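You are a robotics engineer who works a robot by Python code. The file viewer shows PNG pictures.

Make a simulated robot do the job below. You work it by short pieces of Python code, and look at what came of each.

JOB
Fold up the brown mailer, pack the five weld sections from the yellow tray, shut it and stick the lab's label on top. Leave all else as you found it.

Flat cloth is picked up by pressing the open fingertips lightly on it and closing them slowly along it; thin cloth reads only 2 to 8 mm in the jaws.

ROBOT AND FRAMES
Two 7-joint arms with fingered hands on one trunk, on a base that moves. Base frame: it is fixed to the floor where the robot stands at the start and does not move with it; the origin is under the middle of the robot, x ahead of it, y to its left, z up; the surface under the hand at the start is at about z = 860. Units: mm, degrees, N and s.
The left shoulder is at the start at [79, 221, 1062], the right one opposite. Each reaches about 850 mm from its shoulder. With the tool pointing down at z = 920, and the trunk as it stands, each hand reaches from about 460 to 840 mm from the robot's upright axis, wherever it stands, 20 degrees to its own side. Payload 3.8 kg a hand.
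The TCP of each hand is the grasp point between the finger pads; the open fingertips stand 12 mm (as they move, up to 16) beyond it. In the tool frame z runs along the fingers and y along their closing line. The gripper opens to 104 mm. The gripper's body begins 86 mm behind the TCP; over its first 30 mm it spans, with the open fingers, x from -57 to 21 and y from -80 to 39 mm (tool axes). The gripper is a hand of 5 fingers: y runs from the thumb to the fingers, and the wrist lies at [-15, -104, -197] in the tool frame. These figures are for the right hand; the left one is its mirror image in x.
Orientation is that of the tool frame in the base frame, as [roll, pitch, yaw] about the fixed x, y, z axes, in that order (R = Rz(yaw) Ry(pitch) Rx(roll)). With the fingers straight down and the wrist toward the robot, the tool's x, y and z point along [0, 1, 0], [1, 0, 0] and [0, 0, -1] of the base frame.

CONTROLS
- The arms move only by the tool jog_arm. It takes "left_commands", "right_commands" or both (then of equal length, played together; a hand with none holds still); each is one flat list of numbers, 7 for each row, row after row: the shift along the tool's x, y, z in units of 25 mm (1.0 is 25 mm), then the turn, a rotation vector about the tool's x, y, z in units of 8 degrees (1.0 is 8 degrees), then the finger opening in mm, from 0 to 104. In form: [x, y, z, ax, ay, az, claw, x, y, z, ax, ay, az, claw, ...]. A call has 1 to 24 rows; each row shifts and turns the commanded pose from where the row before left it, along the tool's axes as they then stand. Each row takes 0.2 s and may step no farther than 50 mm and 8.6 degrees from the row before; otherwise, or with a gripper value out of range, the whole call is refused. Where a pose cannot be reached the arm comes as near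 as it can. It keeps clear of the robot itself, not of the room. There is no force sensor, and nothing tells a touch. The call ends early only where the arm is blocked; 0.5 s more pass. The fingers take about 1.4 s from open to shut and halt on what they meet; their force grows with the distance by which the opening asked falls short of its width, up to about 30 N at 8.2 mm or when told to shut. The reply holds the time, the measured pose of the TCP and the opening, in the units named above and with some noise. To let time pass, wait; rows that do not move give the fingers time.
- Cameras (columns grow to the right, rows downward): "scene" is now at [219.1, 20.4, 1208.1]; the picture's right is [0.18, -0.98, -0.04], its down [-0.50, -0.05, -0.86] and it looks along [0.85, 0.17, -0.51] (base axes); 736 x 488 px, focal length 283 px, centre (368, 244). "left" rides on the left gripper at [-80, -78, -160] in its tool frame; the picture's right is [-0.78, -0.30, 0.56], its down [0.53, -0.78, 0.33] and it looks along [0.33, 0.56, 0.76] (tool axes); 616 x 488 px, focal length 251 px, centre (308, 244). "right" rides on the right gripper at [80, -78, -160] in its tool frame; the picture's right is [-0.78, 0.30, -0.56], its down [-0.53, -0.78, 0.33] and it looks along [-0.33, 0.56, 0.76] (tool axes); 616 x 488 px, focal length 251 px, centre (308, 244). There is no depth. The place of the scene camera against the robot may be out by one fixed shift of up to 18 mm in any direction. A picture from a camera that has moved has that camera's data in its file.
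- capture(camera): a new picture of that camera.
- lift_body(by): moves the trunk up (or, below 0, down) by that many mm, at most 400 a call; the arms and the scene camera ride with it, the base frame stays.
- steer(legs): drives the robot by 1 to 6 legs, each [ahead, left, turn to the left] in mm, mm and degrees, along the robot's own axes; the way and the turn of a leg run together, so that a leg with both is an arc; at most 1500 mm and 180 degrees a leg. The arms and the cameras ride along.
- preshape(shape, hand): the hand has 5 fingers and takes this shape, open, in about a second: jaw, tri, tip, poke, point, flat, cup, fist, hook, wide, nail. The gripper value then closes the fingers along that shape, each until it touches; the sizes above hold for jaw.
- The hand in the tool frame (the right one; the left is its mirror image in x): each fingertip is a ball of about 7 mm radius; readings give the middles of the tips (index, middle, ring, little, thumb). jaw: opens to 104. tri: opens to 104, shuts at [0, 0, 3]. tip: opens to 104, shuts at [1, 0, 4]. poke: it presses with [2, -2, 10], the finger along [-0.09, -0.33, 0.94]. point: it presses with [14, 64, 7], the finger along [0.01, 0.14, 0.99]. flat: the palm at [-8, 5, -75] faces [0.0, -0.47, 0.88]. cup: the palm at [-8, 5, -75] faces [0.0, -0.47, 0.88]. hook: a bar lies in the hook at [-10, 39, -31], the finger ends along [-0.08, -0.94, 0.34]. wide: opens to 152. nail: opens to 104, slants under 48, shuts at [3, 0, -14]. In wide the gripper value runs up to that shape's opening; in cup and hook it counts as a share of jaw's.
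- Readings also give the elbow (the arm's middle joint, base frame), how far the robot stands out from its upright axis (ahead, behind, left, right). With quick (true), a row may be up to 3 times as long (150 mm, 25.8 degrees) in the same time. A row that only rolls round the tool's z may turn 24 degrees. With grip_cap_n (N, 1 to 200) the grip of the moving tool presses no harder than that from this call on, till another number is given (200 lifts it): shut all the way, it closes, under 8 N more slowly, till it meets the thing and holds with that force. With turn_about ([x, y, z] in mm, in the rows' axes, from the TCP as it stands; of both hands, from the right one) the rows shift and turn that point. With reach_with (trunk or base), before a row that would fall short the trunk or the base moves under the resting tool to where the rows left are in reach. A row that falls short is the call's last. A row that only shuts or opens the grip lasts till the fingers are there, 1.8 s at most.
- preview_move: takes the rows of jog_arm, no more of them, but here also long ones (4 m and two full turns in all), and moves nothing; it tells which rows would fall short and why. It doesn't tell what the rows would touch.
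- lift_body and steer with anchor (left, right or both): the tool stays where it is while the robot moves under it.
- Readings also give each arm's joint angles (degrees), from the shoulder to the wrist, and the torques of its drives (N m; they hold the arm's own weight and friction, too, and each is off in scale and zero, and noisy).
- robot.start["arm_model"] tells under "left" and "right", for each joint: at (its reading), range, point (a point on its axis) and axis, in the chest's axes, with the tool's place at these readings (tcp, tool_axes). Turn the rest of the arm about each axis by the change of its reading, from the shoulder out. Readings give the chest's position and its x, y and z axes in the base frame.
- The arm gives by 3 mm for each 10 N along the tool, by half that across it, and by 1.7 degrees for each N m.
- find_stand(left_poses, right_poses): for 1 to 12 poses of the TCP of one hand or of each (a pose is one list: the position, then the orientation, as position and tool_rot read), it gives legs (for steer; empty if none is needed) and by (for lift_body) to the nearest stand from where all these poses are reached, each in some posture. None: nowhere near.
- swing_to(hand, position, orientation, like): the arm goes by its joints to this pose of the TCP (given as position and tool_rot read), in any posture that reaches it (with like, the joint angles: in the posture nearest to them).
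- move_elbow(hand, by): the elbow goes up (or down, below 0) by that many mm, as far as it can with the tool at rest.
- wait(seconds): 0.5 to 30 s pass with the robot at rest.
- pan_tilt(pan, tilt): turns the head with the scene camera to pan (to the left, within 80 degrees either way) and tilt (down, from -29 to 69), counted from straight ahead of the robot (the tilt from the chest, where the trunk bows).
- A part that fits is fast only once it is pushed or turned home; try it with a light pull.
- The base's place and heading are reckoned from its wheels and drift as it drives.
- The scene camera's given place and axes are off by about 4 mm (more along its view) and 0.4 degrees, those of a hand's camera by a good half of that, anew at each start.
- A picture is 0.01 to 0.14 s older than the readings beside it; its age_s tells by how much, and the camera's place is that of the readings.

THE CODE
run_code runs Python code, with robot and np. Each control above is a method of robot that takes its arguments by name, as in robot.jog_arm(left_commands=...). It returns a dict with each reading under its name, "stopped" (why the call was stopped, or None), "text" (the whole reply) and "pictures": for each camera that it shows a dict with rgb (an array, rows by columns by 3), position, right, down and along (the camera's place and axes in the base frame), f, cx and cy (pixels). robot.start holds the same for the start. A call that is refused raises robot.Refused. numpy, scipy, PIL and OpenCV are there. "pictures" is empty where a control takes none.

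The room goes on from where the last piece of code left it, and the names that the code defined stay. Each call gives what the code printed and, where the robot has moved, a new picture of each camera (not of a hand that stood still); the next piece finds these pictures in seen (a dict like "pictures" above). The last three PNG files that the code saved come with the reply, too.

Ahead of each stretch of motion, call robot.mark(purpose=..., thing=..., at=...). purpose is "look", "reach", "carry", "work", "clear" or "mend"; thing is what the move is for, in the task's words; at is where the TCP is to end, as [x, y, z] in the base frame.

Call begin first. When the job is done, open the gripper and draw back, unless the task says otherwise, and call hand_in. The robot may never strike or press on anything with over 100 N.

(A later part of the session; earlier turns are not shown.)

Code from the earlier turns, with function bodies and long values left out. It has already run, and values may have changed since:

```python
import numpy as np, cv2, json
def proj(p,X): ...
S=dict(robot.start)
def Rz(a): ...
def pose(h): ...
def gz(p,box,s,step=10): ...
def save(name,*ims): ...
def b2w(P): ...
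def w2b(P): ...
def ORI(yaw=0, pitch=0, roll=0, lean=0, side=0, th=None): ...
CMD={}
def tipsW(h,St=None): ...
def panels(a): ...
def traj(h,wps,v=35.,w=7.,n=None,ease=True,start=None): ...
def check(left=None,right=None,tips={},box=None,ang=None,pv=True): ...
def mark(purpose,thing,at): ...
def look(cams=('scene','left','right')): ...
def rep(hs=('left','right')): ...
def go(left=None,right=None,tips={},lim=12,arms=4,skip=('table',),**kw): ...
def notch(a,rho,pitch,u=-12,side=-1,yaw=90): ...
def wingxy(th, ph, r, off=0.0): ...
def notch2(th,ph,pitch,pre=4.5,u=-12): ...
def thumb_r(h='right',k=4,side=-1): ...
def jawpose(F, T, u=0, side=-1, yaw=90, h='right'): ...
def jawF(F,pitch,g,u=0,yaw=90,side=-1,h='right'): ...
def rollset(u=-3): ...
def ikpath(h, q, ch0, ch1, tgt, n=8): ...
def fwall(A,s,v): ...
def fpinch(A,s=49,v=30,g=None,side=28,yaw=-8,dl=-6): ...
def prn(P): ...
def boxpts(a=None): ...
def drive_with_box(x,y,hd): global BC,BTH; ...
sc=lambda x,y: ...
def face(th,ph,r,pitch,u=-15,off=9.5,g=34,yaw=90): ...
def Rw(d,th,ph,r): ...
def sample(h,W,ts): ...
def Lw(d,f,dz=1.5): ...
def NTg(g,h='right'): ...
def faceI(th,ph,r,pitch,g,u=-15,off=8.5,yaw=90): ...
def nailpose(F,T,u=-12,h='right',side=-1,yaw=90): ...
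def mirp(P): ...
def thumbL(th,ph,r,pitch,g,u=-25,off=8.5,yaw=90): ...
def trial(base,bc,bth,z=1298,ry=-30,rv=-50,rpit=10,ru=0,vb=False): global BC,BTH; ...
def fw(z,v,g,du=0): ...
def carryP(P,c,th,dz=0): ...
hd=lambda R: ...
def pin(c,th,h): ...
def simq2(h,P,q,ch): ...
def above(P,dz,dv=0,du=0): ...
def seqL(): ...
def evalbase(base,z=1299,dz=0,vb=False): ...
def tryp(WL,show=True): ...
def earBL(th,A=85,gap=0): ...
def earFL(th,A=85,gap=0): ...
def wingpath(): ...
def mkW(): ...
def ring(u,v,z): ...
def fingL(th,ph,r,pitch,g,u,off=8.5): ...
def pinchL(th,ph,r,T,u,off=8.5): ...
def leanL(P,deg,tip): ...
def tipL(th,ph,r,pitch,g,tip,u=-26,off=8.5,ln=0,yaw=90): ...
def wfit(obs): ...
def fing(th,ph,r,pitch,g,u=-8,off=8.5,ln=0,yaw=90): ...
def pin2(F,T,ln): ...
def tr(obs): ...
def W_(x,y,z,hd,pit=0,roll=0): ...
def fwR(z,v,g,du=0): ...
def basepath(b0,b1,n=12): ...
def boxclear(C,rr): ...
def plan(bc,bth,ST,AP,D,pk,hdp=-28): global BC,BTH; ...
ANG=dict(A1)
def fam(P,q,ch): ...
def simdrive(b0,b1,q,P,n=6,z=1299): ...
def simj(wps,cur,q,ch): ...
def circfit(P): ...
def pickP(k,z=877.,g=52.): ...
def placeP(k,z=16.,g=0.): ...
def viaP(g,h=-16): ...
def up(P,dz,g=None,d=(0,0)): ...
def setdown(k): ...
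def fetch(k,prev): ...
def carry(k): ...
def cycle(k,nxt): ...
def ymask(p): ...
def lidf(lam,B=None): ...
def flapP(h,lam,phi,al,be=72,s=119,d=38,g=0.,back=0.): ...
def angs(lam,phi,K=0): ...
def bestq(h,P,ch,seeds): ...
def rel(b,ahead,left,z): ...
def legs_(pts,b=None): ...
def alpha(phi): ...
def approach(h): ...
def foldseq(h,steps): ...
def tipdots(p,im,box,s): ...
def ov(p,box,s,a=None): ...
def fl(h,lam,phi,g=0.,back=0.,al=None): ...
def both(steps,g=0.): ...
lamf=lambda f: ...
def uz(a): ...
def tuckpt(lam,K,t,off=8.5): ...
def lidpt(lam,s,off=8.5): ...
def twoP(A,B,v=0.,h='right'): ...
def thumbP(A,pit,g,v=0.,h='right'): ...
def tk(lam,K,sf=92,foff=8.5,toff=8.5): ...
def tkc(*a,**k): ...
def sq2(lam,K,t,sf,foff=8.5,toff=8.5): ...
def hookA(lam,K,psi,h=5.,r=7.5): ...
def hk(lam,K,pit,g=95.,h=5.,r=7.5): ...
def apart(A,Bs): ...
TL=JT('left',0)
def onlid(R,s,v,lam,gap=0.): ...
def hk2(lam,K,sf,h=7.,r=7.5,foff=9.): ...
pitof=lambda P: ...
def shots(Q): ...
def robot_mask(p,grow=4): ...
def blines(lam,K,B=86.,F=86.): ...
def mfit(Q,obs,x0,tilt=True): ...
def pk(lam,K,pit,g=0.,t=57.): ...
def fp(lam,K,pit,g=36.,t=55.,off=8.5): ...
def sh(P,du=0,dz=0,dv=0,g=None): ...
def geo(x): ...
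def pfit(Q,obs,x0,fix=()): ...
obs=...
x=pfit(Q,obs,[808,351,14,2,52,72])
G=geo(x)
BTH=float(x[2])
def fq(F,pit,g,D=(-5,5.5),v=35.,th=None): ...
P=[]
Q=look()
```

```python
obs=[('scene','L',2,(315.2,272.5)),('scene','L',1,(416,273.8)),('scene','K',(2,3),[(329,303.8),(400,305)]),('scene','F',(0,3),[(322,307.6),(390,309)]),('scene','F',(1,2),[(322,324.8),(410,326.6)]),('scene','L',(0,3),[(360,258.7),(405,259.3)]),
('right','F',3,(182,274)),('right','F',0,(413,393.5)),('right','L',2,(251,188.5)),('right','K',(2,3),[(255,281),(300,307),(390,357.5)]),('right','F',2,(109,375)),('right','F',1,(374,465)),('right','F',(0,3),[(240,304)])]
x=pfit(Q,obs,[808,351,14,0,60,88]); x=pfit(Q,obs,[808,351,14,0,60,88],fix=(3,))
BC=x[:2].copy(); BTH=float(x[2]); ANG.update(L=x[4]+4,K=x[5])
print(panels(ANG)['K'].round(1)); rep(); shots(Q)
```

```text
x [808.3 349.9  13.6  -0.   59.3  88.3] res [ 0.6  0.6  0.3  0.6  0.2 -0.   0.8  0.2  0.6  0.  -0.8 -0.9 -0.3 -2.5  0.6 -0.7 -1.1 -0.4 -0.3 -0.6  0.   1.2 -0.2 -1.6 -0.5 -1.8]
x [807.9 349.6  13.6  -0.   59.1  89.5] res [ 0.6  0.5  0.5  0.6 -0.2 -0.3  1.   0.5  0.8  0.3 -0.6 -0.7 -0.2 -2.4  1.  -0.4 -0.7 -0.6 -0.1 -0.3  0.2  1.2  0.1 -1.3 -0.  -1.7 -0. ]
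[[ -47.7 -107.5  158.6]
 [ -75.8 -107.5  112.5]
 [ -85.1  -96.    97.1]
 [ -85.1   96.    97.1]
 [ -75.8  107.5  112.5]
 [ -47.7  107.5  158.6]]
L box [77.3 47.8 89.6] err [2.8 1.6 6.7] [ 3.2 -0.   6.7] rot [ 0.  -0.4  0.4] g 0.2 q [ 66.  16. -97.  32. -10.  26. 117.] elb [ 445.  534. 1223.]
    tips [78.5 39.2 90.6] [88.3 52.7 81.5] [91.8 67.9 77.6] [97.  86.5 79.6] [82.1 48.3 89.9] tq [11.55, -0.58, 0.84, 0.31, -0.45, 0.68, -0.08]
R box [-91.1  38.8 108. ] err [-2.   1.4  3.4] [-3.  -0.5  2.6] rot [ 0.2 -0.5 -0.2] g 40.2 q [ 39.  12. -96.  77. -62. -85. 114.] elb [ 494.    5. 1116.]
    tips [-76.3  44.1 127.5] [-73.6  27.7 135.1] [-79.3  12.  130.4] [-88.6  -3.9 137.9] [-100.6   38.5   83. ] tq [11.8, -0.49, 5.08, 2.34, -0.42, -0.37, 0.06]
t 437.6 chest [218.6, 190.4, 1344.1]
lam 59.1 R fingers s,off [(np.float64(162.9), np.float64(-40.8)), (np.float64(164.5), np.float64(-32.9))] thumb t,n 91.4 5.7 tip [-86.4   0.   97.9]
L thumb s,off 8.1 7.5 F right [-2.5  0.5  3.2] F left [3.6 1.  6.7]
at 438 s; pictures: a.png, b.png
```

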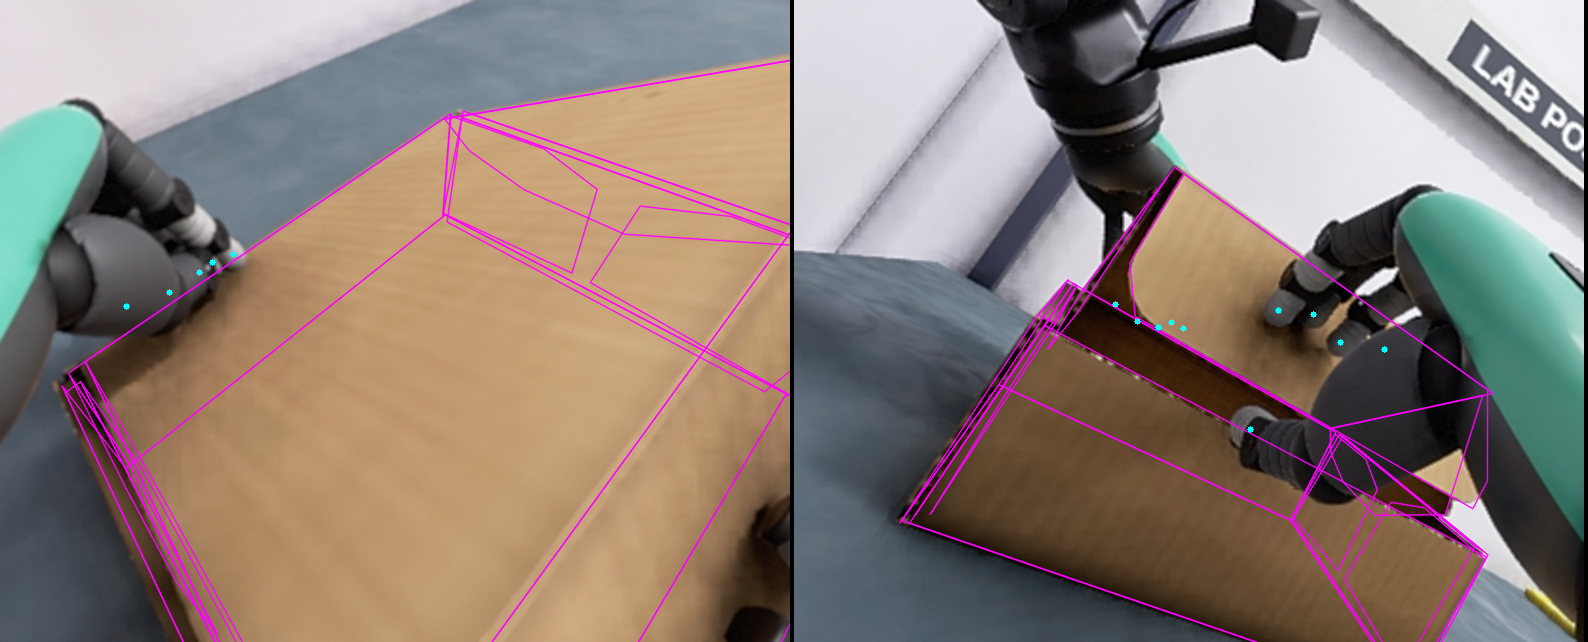

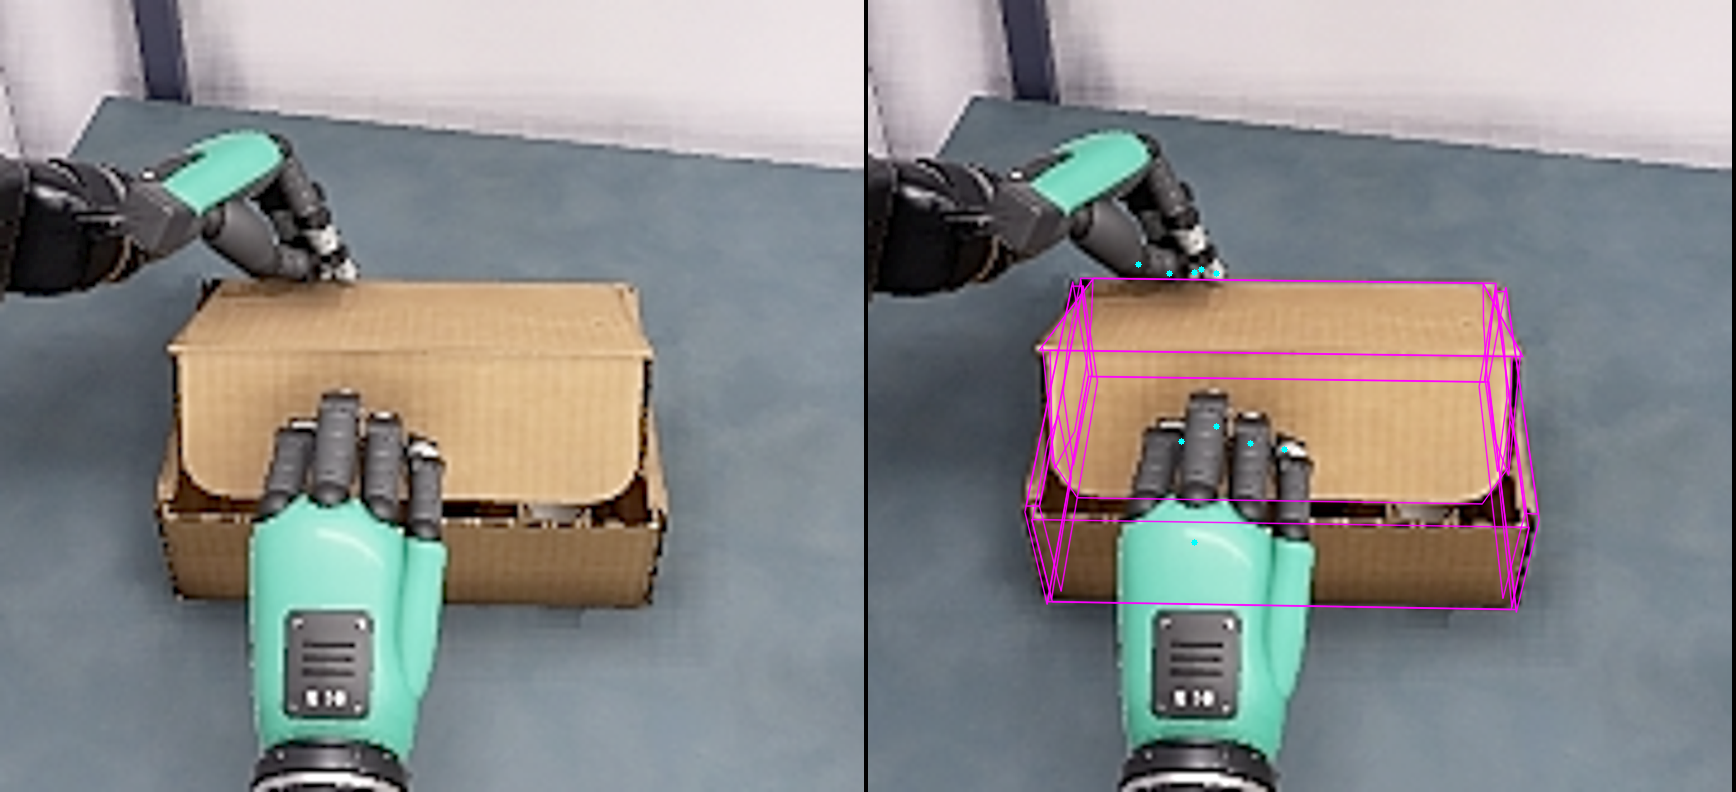

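```python
def fq2(F,pit,g=36.,D=(-2.5,3.0),v=38.):
    R=ORI(0,pit,0); Rb=Rz(-BTH)@R
    p=np.array([F[0],0,F[1]])-Rb@np.array([0,24.2,3.9])-np.array([D[0],0,D[1]]); p[1]=v
    return (b2w(p),R,float(g))
print(w2b(CMD['right'][0]),w2b(fq2((-76.3,127.5),62)[0]))
wp=[fq2((-73.5,122),61),fq2((-72.8,115),59),fq2((-75,105),57),fq2((-77.6,96),56)]
P=traj('right',wp,v=5,w=4)
check(right=P,pv=True)
mark('work','tuck the flap inside the front wall',wp[-1][0])
go(right=P,quiet=True,grip_cap_n=28)
ANG.update(L=74,K=96)
Q=look(); shots(Q); rep()
save('c.png',gz(Q['scene'],(305,245,425,335),8,5),gz(Q['right'],(60,180,420,488),2.33,20))
```

```text
[-88.6  38.4 105. ] [-88.6  38.  105. ]
right 8 rows; ikerr 0.0 margin [104.  34.  51.  68. 103.  31.  57.] q end [ 38.  11. -95.  75. -57. -81. 114.] elbow [ 491.    6. 1111.]
    {'table': (45, 'thumb', 7), 'printer': (36, 'fore', 7), 'label': (41, 'fore', 7), 'card': (130, 'upper', 0), 'wall': (305, 'cam', 0)}
    arms apart (84, 'cam', 'f0', 0)
    preview: every row is in reach | right fingertips at the last pose, as now bent (base frame): [[725.0, 376.0, 956.0], [732.0, 360.0, 962.0], [730.0, 343.0, 960.0], [725.0, 325.0, 968.0], [698.0, 363.0, 915.0]]
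lam 70 R fingers s,off [(np.float64(156.7), np.float64(-39.8)), (np.float64(156.5), np.float64(-39.7))] thumb t,n 87.5 24.4 tip [-79.1   0.   62.7]
L thumb s,off 6.9 8.2 F right [-0.1  1.8  1.8] F left [2.9 1.1 6.1]
L box [76.6 47.9 88.7] err [2.2 2.4 6.2] [ 2.3 -0.7  5.4] rot [ 0.  -0.4  0.3] g 0.2 q [ 66.  16. -97.  32. -10.  26. 117.] elb [ 445.  534. 1223.]
    tips [76.4 40.5 89.1] [87.6 52.7 80.6] [91.1 67.9 76.7] [96.3 86.5 78.7] [81.3 48.3 89. ] tq [12.62, -0.5, 1.04, 0.34, -0.4, 0.57, -0.02]
R box [-93.1  37.7  77. ] err [-1.1  0.9  1.8] [-1.4 -1.5  1.9] rot [ 0.2 -0.4  0. ] g 36.2 q [ 38.  12. -96.  76. -57. -82. 114.] elb [ 495.    6. 1116.]
    tips [-76.1  43.6  95.6] [-75.8  26.3  95.6] [-78.8  10.9  98. ] [-87.2  -5.  106.4] [-105.2   37.4   53.2] tq [10.97, -0.78, 5.1, 2.46, -0.64, -0.75, 0.05]
t 439.8 chest [218.9, 190.6, 1344.0]
at 440 s; pictures: scene, right, a.png, b.png, c.png
```

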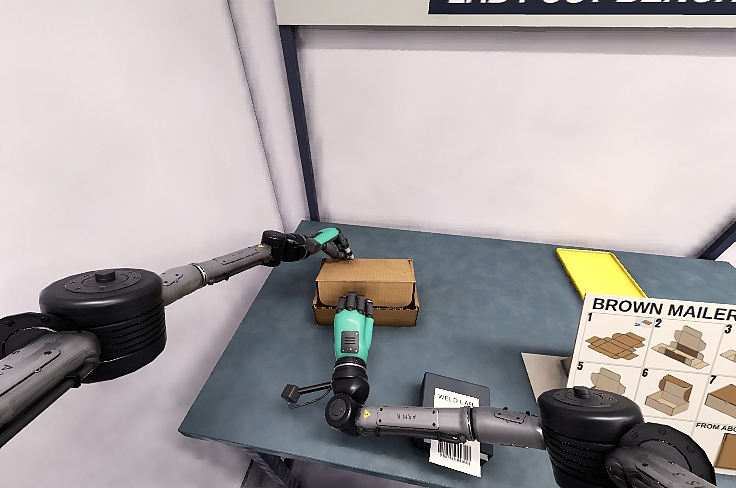

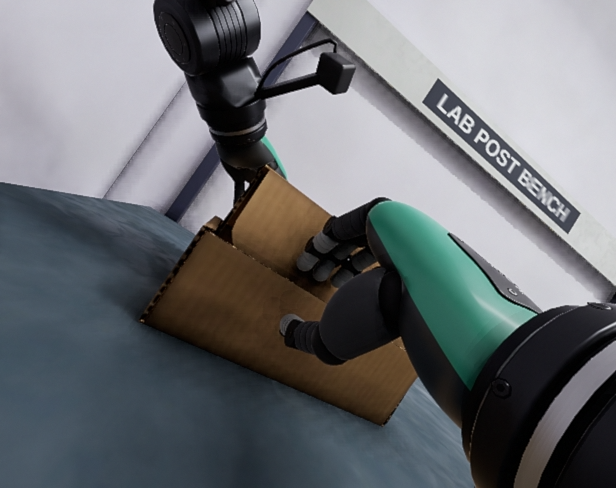

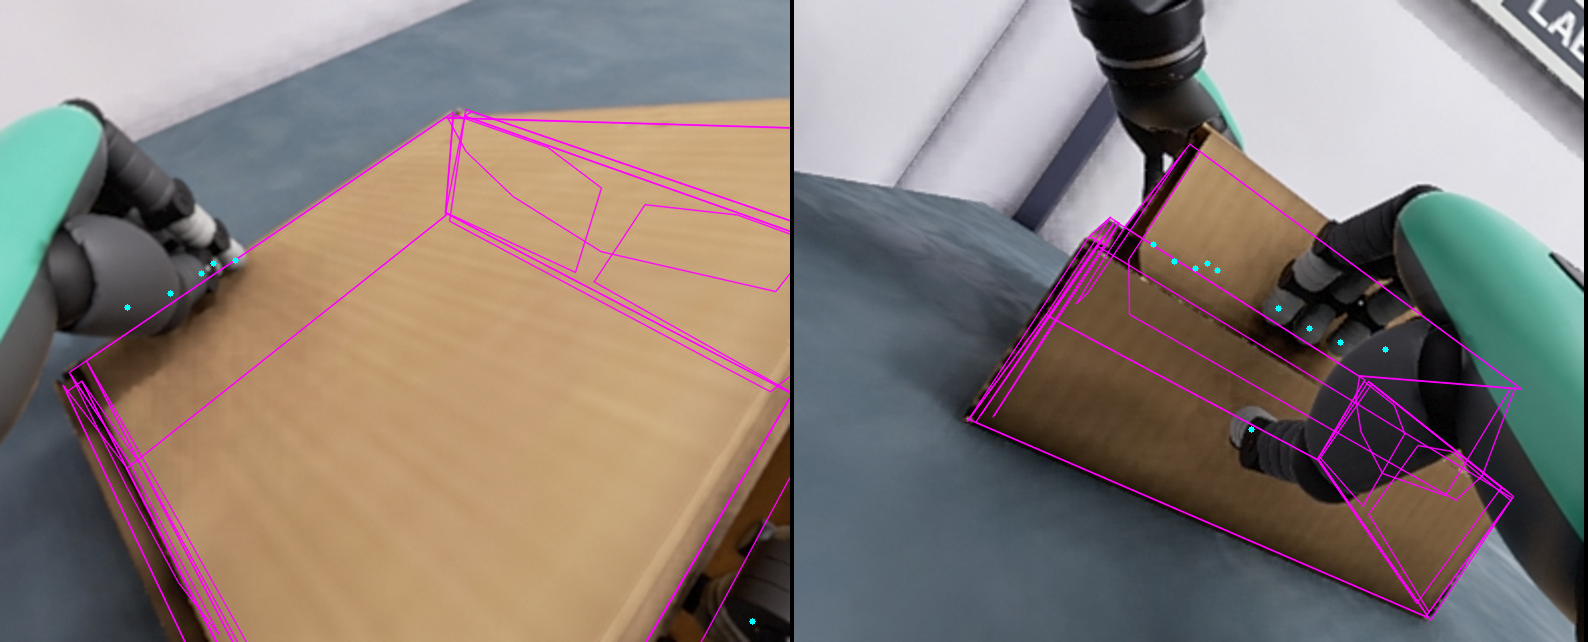

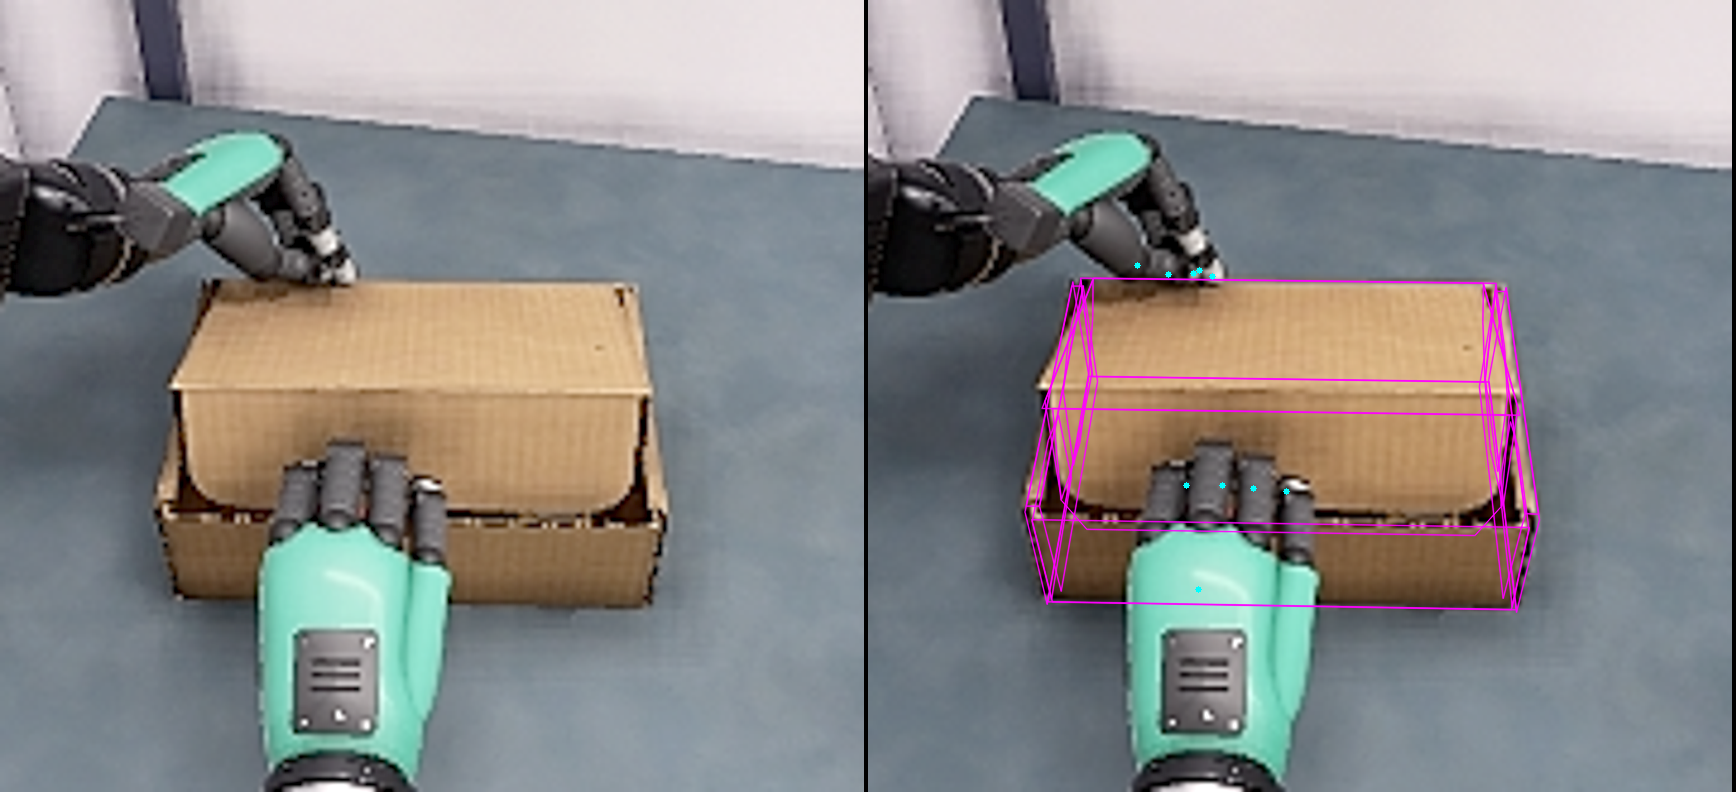

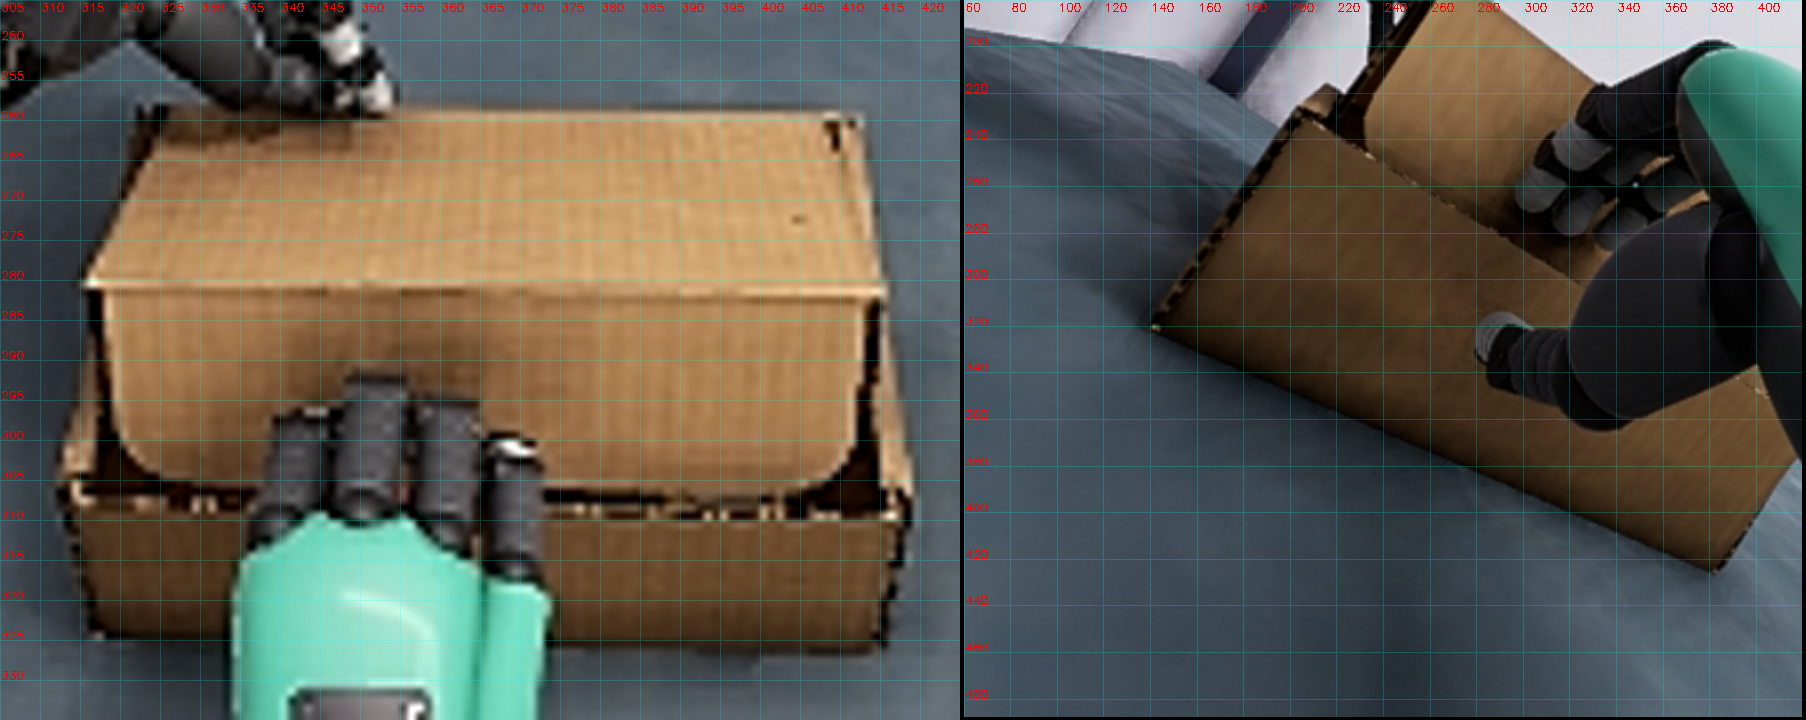

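```python
obs=[('scene','L',2,(315.4,280.3)),('scene','L',1,(415.8,281.5)),('scene','K',(2,3),[(329,306),(398,306.9)]),('scene','F',(0,3),[(322,308),(390,309.2)]),('scene','F',(1,2),[(322,324.8),(410,326.6)]),('scene','L',(0,3),[(360,258.7),(405,259.3)]),
('right','F',3,(207,230.5)),('right','L',2,(267,166)),('right','F',2,(141,321)),('right','F',1,(383,425.5)),('right','F',(0,3),[(280,276)]),('right','K',(4,5),[(240,217),(255,193)])]
x=pfit(Q,obs,[808,350,13.6,0,65,98],fix=(3,))
BC=x[:2].copy(); BTH=float(x[2]); ANG.update(L=x[4]+4,K=x[5]); lam0=x[4]
print(panels(ANG)['K'].round(1)); print(TL)
Rl=CMD['left'][1]
for Rn,nm in ((Rl,'same'),(ORI(-25,18,-20),'b'),(ORI(-30,15,-15),'c')):
  for s in (80,110):
    wp=[sh(CMD['left'],-1,15),onlid(Rn,s*.6,45,lam0,14)[0],onlid(Rn,s,40,lam0,8)[0],onlid(Rn,s,40,lam0,-1)[0],onlid(Rn,s,40,77,-1)[0],onlid(Rn,s,40,90,-2)[0]]
    P=traj('left',wp,v=18,w=5)
    print(nm,s,[onlid(Rn,s,40,l)[1] for l in (65,77,90)],w2b(wp[-1][0])); check(left=P,pv=False)
```

```text
x [807.7 349.4  13.4  -0.   65.5 100.2] res [ 0.8 -0.3  0.4  0.4 -0.2  0.3  0.4  0.5  0.8  0.7 -0.5 -0.4  1.6 -1.2 -1.4 -0.9  3.5  0.8 -0.3 -0.5 -2.6  1.   0.4 -0. ]
[[ -55.7 -107.5  143.4]
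 [ -68.9 -107.5   91. ]
 [ -73.4  -96.    73.6]
 [ -73.4   96.    73.6]
 [ -68.9  107.5   91. ]
 [ -55.7  107.5  143.4]]
[[ -6.    7.    4. ]
 [ 11.    7.    4. ]
 [ 27.5   8.    0. ]
 [ 42.5  10.  -12. ]
 [ -0.   -8.    3. ]]
same 80 [np.int64(4), np.int64(4), np.int64(2)] [-14.3  21.6  96.4]
left 9 rows; ikerr 0.0 margin [ 95.  40.  41.  33. 150.  90.  45.] q end [  68.   35. -102.   75.  -14.    3.  122.] elbow [ 390.  613. 1241.]
    {'table': (74, 'f2', 0), 'printer': (223, 'f0', 8), 'label': (258, 'cam', 8), 'card': (396, 'f0', 8), 'wall': (51, 'upper', 8)}
    arms apart (34, 'thumb', 'f0', 8)
same 110 [np.int64(4), np.int64(4), np.int64(2)] [-44.3  21.6  96.4]
left 11 rows; ikerr 0.0 margin [ 92.  40.  38.  33. 148.  90.  43.] q end [  67.   39. -102.   83.  -16.   -1.  123.] elbow [ 374.  629. 1243.]
    {'table': (74, 'f2', 0), 'printer': (198, 'f0', 10), 'label': (233, 'f0', 10), 'card': (388, 'f0', 10), 'wall': (34, 'upper', 10)}
    arms apart (9, 'thumb', 'f0', 10)
b 80 [np.int64(4), np.int64(4), np.int64(2)] [-15.5  21.   92.3]
left 10 rows; ikerr 0.0 margin [ 87.  40.  31.  33. 146.  90.  42.] q end [  77.   32. -114.   78.  -18.   -4.  128.] elbow [ 409.  608. 1273.]
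    {'table': (73, 'f2', 0), 'printer': (219, 'cam', 9), 'label': (238, 'cam', 9), 'card': (392, 'cam', 9), 'wall': (58, 'upper', 9)}
    arms apart (31, 'thumb', 'f0', 9)
b 110 [np.int64(4), np.int64(4), np.int64(2)] [-45.5  21.   92.3]
left 12 rows; ikerr 0.0 margin [ 82.  40.  26.  33. 144.  90.  40.] q end [  78.   36. -117.   86.  -20.   -8.  129.] elbow [ 398.  622. 1279.]
    {'table': (73, 'f2', 0), 'printer': (196, 'f0', 11), 'label': (228, 'cam', 11), 'card': (386, 'f0', 11), 'wall': (43, 'upper', 9)}
    arms apart (5, 'thumb', 'f0', 11)
c 80 [np.int64(4), np.int64(4), np.int64(4)] [11.4 37.2 90.7]
left 10 rows; ikerr 0.0 margin [ 81.  40.  22.  33. 143.  90.  36.] q end [  81.   27. -120.   68.  -21.    4.  132.] elbow [ 429.  590. 1288.]
    {'table': (74, 'f2', 0), 'printer': (237, 'cam', 9), 'label': (259, 'cam', 9), 'card': (406, 'cam', 7), 'wall': (76, 'upper', 8)}
    arms apart (60, 'thumb', 'f0', 9)
c 110 [np.int64(4), np.int64(4), np.int64(4)] [-18.6  37.2  90.7]
left 11 rows; ikerr 0.0 margin [ 76.  40.  18.  33. 142.  90.  34.] q end [  84.   31. -123.   78.  -22.   -1.  134.] elbow [ 419.  605. 1300.]
    {'table': (74, 'f2', 0), 'printer': (226, 'f0', 10), 'label': (246, 'cam', 10), 'card': (402, 'cam', 8), 'wall': (61, 'upper', 8)}
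    arms apart (34, 'thumb', 'f0', 10)
at 440 s; pictures: none, as the robot has not moved
```

```python
p,R=pose('left'); TLa=(tipsW('left')-p)@R; print(TLa.round(1))
TL0=TL.copy(); TL=TL0.copy(); TL[:,:]=[[-6.5,4,3.5],[11,5,3.5],[27.5,7,0],[42.5,10,-12],[1,1,1]]
Rn=ORI(-30,15,-15)
def ol(s,lam,gap,v=45):
    Rb=Rz(-BTH)@Rn; W=TL@Rb.T; nn=uz(lam)[1]; d=(W@nn).min()
    # middle fingertip over the point s, lowest tip at the gap
    return (b2w(lidpt(lam,s,8.5+gap+(W[1]@nn-d))+[0,v,0]-W[1]),Rn,0.)
pl=CMD['left']
up1=sh(pl,-2,15)
mid=ol(45,lam0,15); mid=(mid[0],ORI(-25,16.5,-22),0.)
PL1=traj('left',[up1,mid,ol(82,lam0,8)],v=20,w=5)
PL2=[ol(82,lam0,1),ol(82,68,-1),ol(82,71.5,-1),ol(82,75,-1),ol(82,78.5,-1),ol(82,81,-1)]
PL=PL1+PL2
pr=CMD['right']
PR=[pr]*(len(PL1)+3)+[sh(pr,-6,1),sh(pr,-20,5),sh(pr,-30,10)]
print([w2b(p[0]) for p in PL])
check(left=PL,right=PR,box=True,ang=lambda i:dict(ANG,L=69.5+max(0,i-len(PL1))*3.2))
```

```text
[[ -5.9   2.3   3.8]
 [ 12.4   5.7   4.9]
 [ 27.4   2.7  -0.1]
 [ 42.9   2.  -11.7]
 [  2.3   4.2  -0.1]]
[array([73.6, 47.4, 92.6]), array([ 66.7,  45.8, 108.2]), array([ 51.2,  41.2, 120.6]), array([ 35. ,  39.2, 127.9]), array([ 16.9,  39.2, 132.6]), array([  6.9,  39.8, 133.5]), array([  4. ,  39.8, 127.2]), array([  1.3,  39.8, 121.7]), array([ -0.9,  39.8, 117.2]), array([ -2.8,  39.8, 112.5]), array([ -4.4,  39.8, 107.7]), array([ -5.3,  39.8, 104.3])]
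left 12 rows; ikerr 0.0 margin [ 79.  40.  20.  34. 145.  90.  37.] q end [  86.   30. -124.   76.  -19.    1.  133.] elbow [ 423.  602. 1308.]
    {'table': (75, 'f2', 0), 'printer': (240, 'f0', 11), 'label': (262, 'cam', 11), 'card': (406, 'cam', 7), 'wall': (64, 'upper', 10)}
right 12 rows; ikerr 0.0 margin [103.  34.  50.  62. 107.  30.  58.] q end [ 37.  13. -97.  82. -57. -85. 111.] elbow [ 490.   -7. 1109.]
    {'table': (45, 'thumb', 0), 'printer': (36, 'fore', 0), 'label': (41, 'fore', 0), 'card': (131, 'upper', 10), 'wall': (306, 'cam', 0)}
    arms apart (60, 'thumb', 'f0', 8)
    box left {'B': (-4, 'f2', 0), 'L': (-4, 'f2', 0)}
    box right {'F': (9, 'f0', 9), 'K': (-1, 'f1', 6), 'L': (16, 'f1', 9)}
    preview: every row is in reach | left fingertips at the last pose, as now bent (base frame): [[795.0, 381.0, 965.0], [805.0, 396.0, 961.0], [806.0, 412.0, 961.0], [809.0, 430.0, 968.0], [799.0, 389.0, 967.0]] | right fingertips at the last pose, as now bent (base frame): [[696.0, 369.0, 967.0], [700.0, 352.0, 967.0], [701.0, 336.0, 970.0], [696.0, 318.0, 978.0], [669.0, 356.0, 925.0]]
at 440 s; pictures: scene
```

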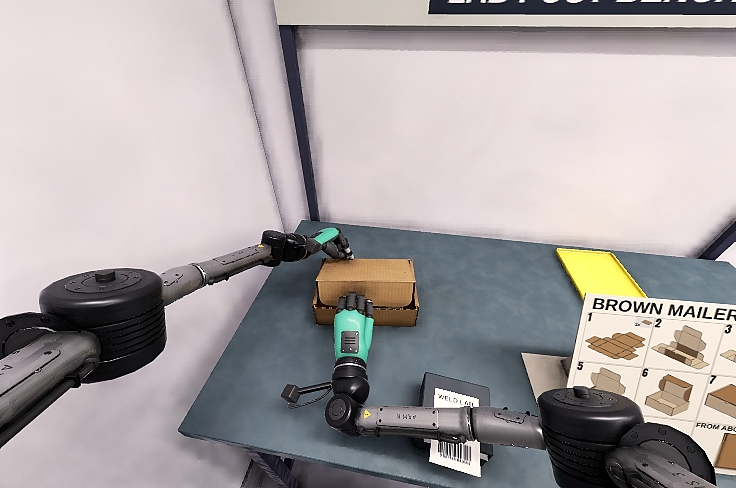

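```python
mark('reach','lid of the mailer',PL1[-1][0])
go(left=PL1,quiet=True)
S4=dict(S)
Q=look(); shots(Q); rep()
```

```text
lam 65.5 R fingers s,off [(np.float64(151.4), np.float64(-51.5)), (np.float64(151.2), np.float64(-51.4))] thumb t,n 99.4 24.2 tip [-74.8   0.   73.9]
L thumb s,off 85.2 19.5 F right [ 3.4  0.9 -0.1] F left [0. 0. 0.]
L box [  9.1  41.  134.2] err [ 3.4  1.4 -0.4] [0.8 1.  1.8] rot [-0.1 -0.4  0.2] g 0.2 q [  91.   29. -127.   76.  -16.    2.  133.] elb [ 429.  601. 1329.]
    tips [  7.8  33.1 132.9] [ 20.   44.7 128.3] [ 27.5  61.2 128.3] [ 36.4  76.7 136.5] [ 14.2  40.1 133.4] tq [17.15, -1.32, 6.27, -2.52, 0.1, -0.23, 0.08]
R box [-91.7  39.2  77.7] err [0.3 2.3 1.6] [-0.4  0.4  3.6] rot [ 0.1 -0.  -0.4] g 36.5 q [ 38.  11. -96.  76. -56. -82. 114.] elb [ 495.    6. 1116.]
    tips [-74.5  45.2  96.2] [-74.3  27.9  96.2] [-77.4  12.5  98.7] [-85.8  -3.4 107.2] [-104.    38.9   54. ] tq [10.94, -1.6, 4.27, 4.03, -1.07, -0.64, 0.08]
t 441.5 chest [218.6, 192.2, 1345.7]
at 442 s; pictures: scene, left, a.png, b.png
```

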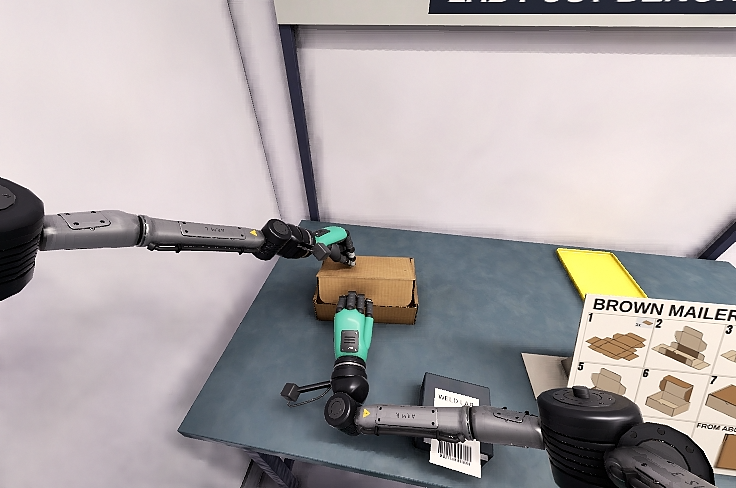

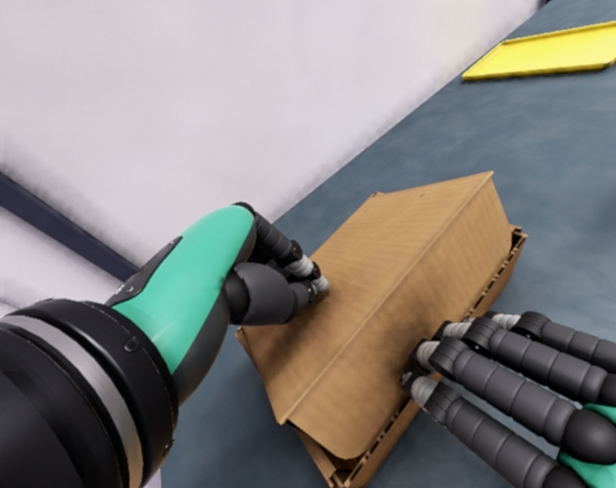

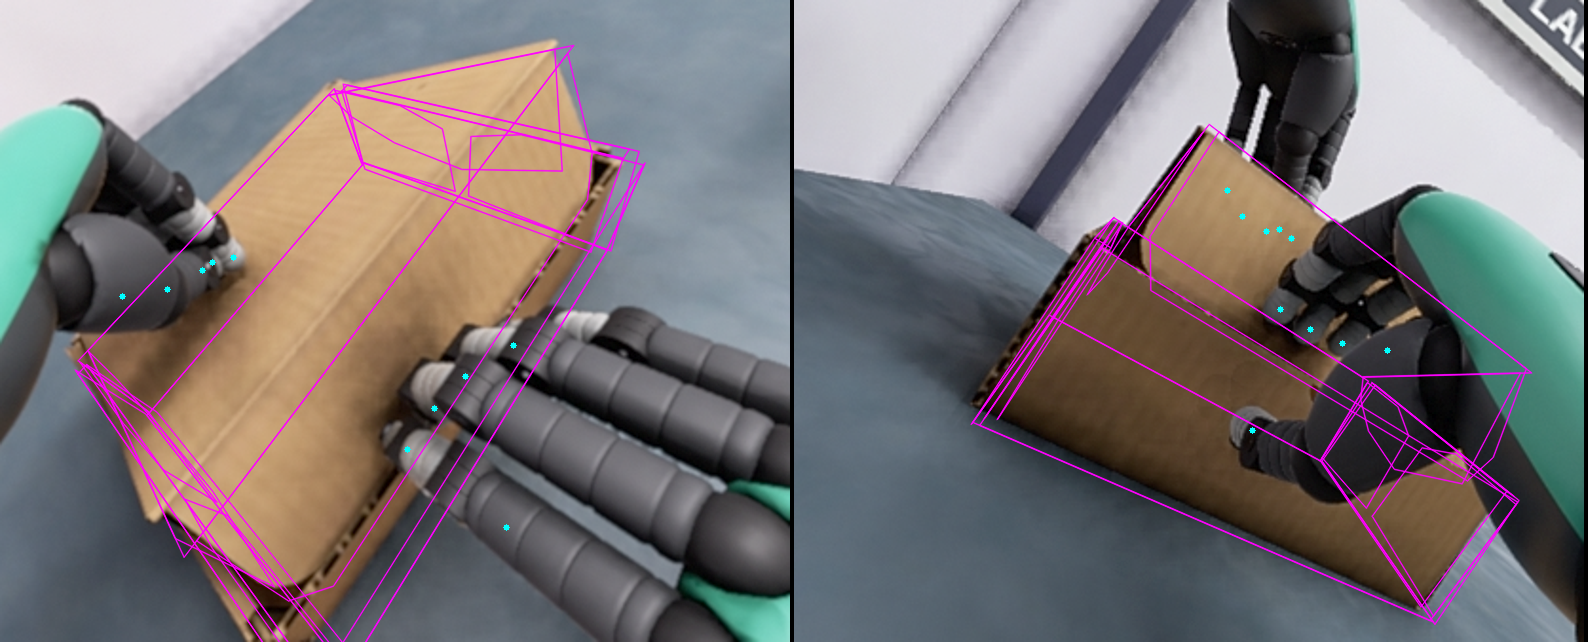

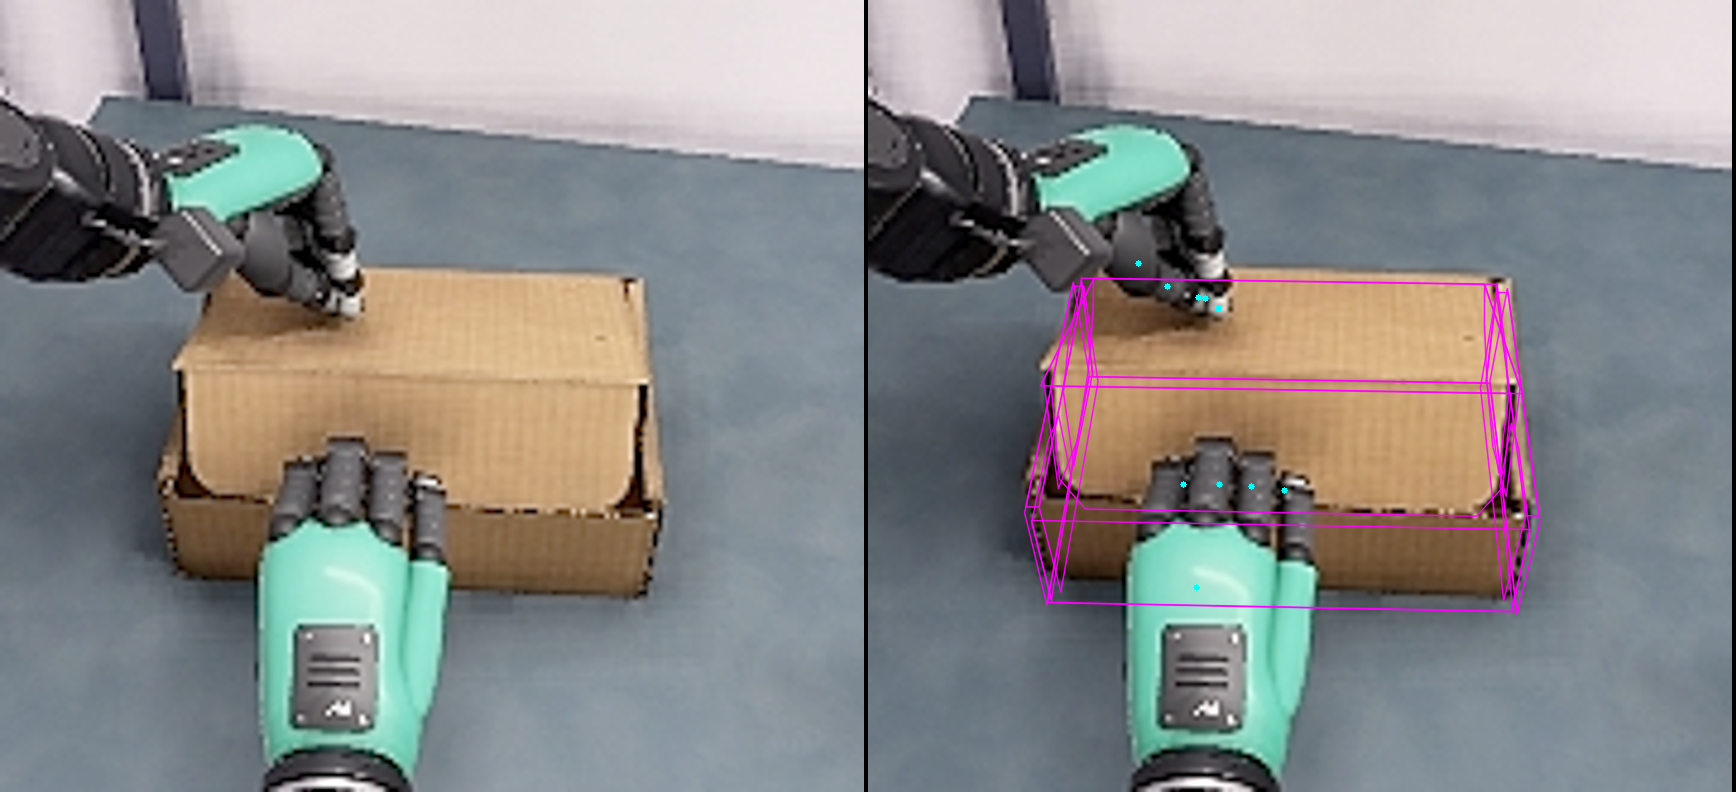

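```python
save('a.png',gz(Q['left'],(260,370,430,488),5.4),gz(Q['left'],(440,160,560,340),3.54))
save('b.png',gz(Q['scene'],(305,245,425,335),8,5),gz(Q['right'],(130,150,340,330),4,20))
```

```text
at 442 s; pictures: a.png, b.png
```

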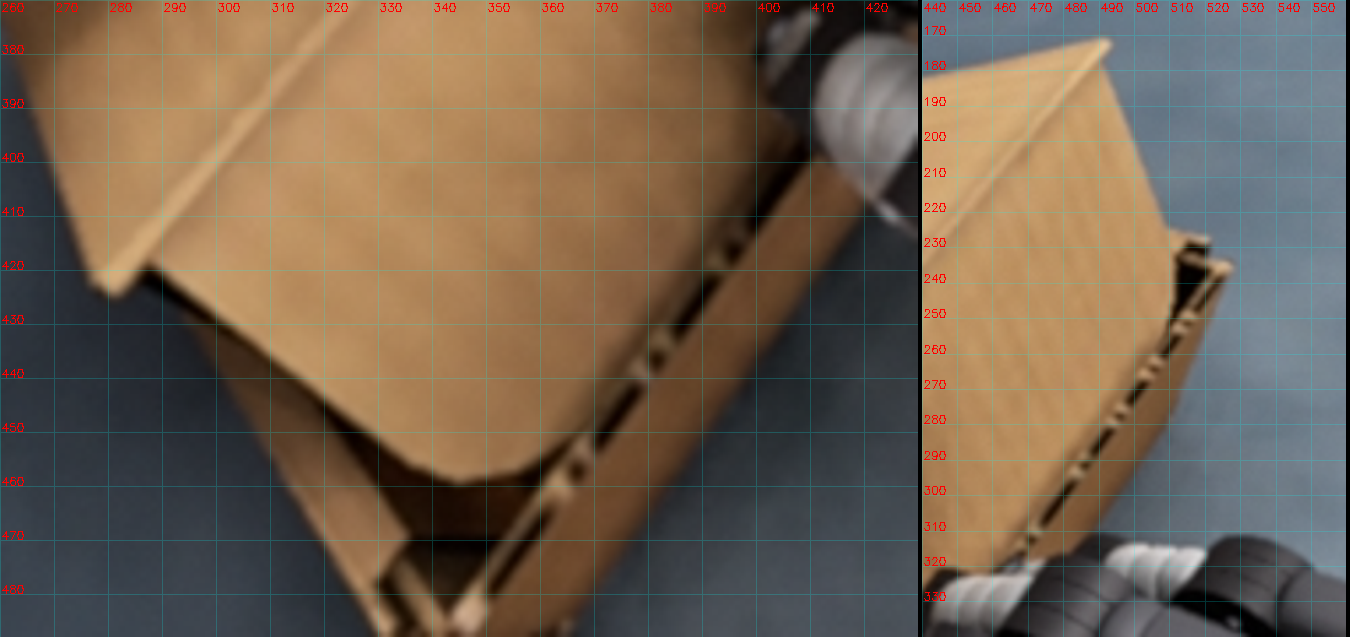

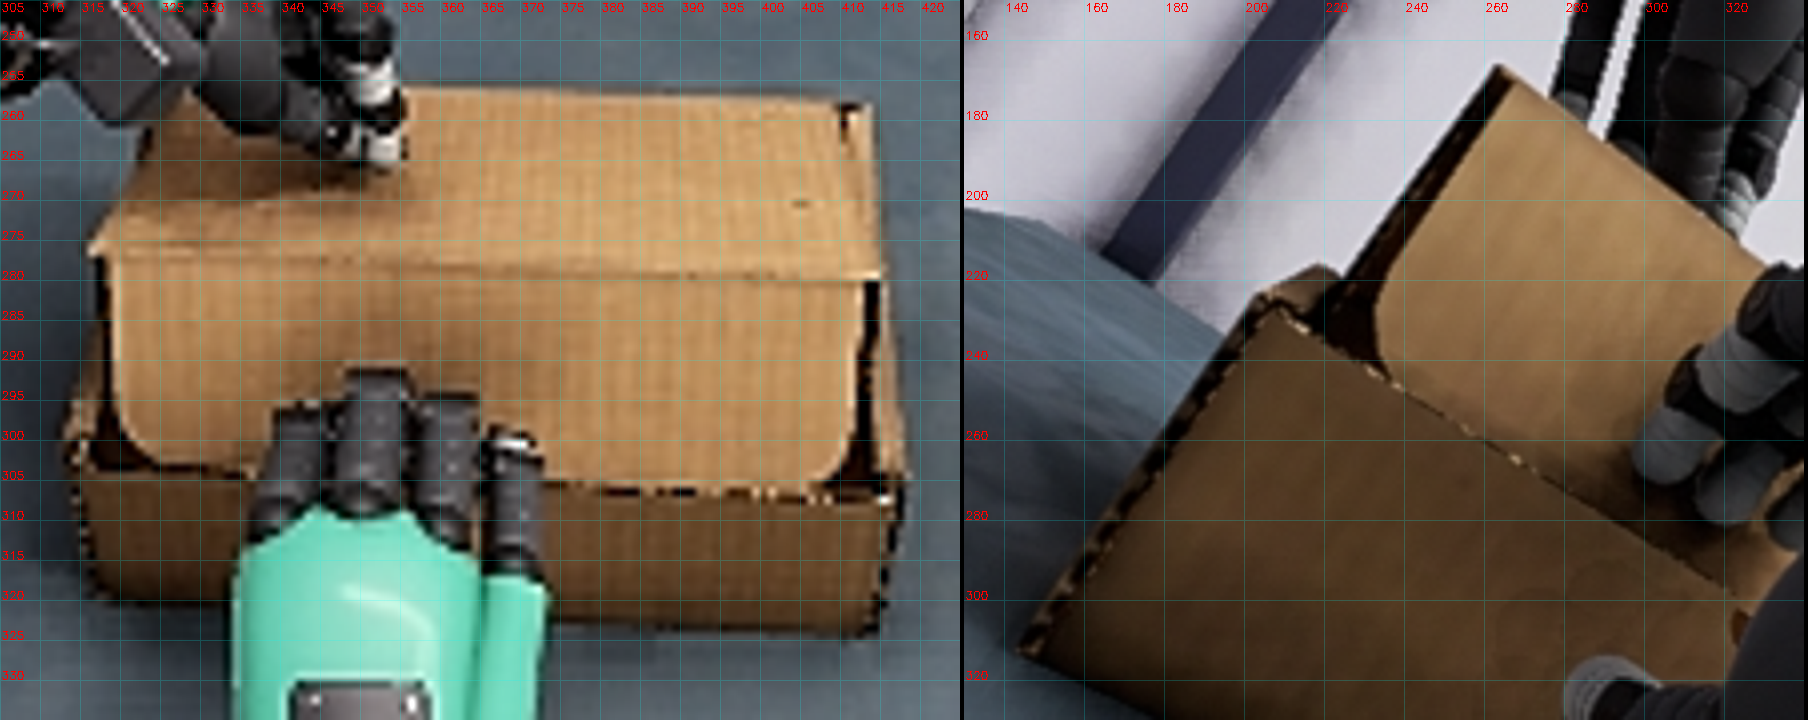

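```python
obs=[('scene','L',2,(316,276)),('scene','L',1,(415.8,279.6)),('scene','F',(0,3),[(322,303.2),(390,306.2)]),('scene','F',(1,2),[(322,320.3),(410,324.2)]),('scene','L',(0,3),[(360,256.2),(405,257.8)]),
('right','F',3,(207,227)),('right','L',2,(264,167)),('right','F',2,(144,313)),('right','F',(0,3),[(280,272.5)]),
('left','L',2,(280,423)),('left','L',1,(492,172.5)),('left','F',3,(346,484)),('left','F',0,(526,236)),('left','K',(4,5),[(310,435),(330,451)]),('left','K',(0,1),[(500,200),(508,221)])]
x=pfit(Q,obs,[819,350,11.5,0,65,91],fix=(3,))
BC=x[:2].copy(); BTH=float(x[2]); ANG.update(L=x[4]+4,K=x[5]); lam0=x[4]
print(panels(ANG)['K'].round(1)); rep()
Rn=CMD['left'][1]
print(w2b(CMD['left'][0]))
PL=[ol(92,lam0,6),ol(92,lam0,0),ol(92,68,-1),ol(92,71,-1),ol(92,74,-1),ol(92,77.5,-1),ol(92,81,-1)]
pr=CMD['right']
PR=[pr]*3+[sh(pr,-3,1),sh(pr,-12,4),sh(pr,-24,8),sh(pr,-30,10)]
print([w2b(p[0]) for p in PL])
check(left=PL,right=PR,pv=False)
```

```text
x [818.  351.5  11.5  -0.   65.6  89.9] res [ 0.4 -0.4 -0.9  0.2  0.6  0.7  0.5  1.  -0.9 -0.8  2.6 -0.6  0.2 -0.2  5.3  0.2 -2.   0.1 -0.3 -1.2  1.3 -1.6  6.   1.7 -0.7 -0.3  0.1 -1.3  0.5 -0. ]
[[ -55.8 -107.5  143. ]
 [ -78.2 -107.5   93.9]
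 [ -85.7  -96.    77.5]
 [ -85.7   96.    77.5]
 [ -78.2  107.5   93.9]
 [ -55.8  107.5  143. ]]
L box [ -2.9  41.3 134.2] err [ 3.4  1.5 -0.4] [0.8 1.1 1.8] rot [-0.1 -0.4  0.2] g 0.2 q [  91.   29. -127.   76.  -16.    2.  133.] elb [ 429.  601. 1329.]
    tips [ -3.8  33.3 132.9] [  7.9  45.3 128.3] [ 14.9  62.1 128.3] [ 23.3  77.8 136.5] [  2.3  40.5 133.4] tq [17.15, -1.32, 6.27, -2.52, 0.1, -0.23, 0.08]
R box [-103.5   36.2   77.7] err [0.3 2.3 1.6] [-0.4  0.3  3.6] rot [ 0.1  0.  -0.4] g 36.5 q [ 38.  11. -96.  76. -56. -82. 114.] elb [ 495.    6. 1116.]
    tips [-86.5  42.7  96.2] [-85.8  25.4  96.2] [-88.3   9.9  98.7] [-96.2  -6.3 107.2] [-115.7   35.5   54. ] tq [10.94, -1.6, 4.27, 4.03, -1.07, -0.64, 0.08]
t 441.5 chest [218.6, 192.2, 1345.7]
[ -4.9  40.  133.5]
[array([ -3. ,  39.5, 135.5]), array([ -5.5,  39.5, 130. ]), array([ -7.8,  39.5, 125.4]), array([ -9.9,  39.5, 121.1]), array([-11.7,  39.5, 116.6]), array([-13.5,  39.5, 111.3]), array([-15. ,  39.5, 105.8])]
left 7 rows; ikerr 0.0 margin [ 79.  51.  20.  68. 146. 112.  38.] q end [  86.   29. -124.   75.  -18.    1.  131.] elbow [ 424.  602. 1309.]
    {'table': (94, 'f2', 6), 'printer': (241, 'f0', 6), 'label': (264, 'cam', 6), 'card': (406, 'cam', 2), 'wall': (65, 'upper', 4)}
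right 7 rows; ikerr 0.0 margin [103.  34.  50.  62. 107.  30.  57.] q end [ 37.  13. -97.  82. -57. -85. 111.] elbow [ 489.   -5. 1110.]
    {'table': (45, 'thumb', 0), 'printer': (37, 'fore', 0), 'label': (42, 'fore', 0), 'card': (132, 'upper', 4), 'wall': (306, 'cam', 0)}
    arms apart (67, 'thumb', 'f0', 3)
at 442 s; pictures: none, as the robot has not moved
```

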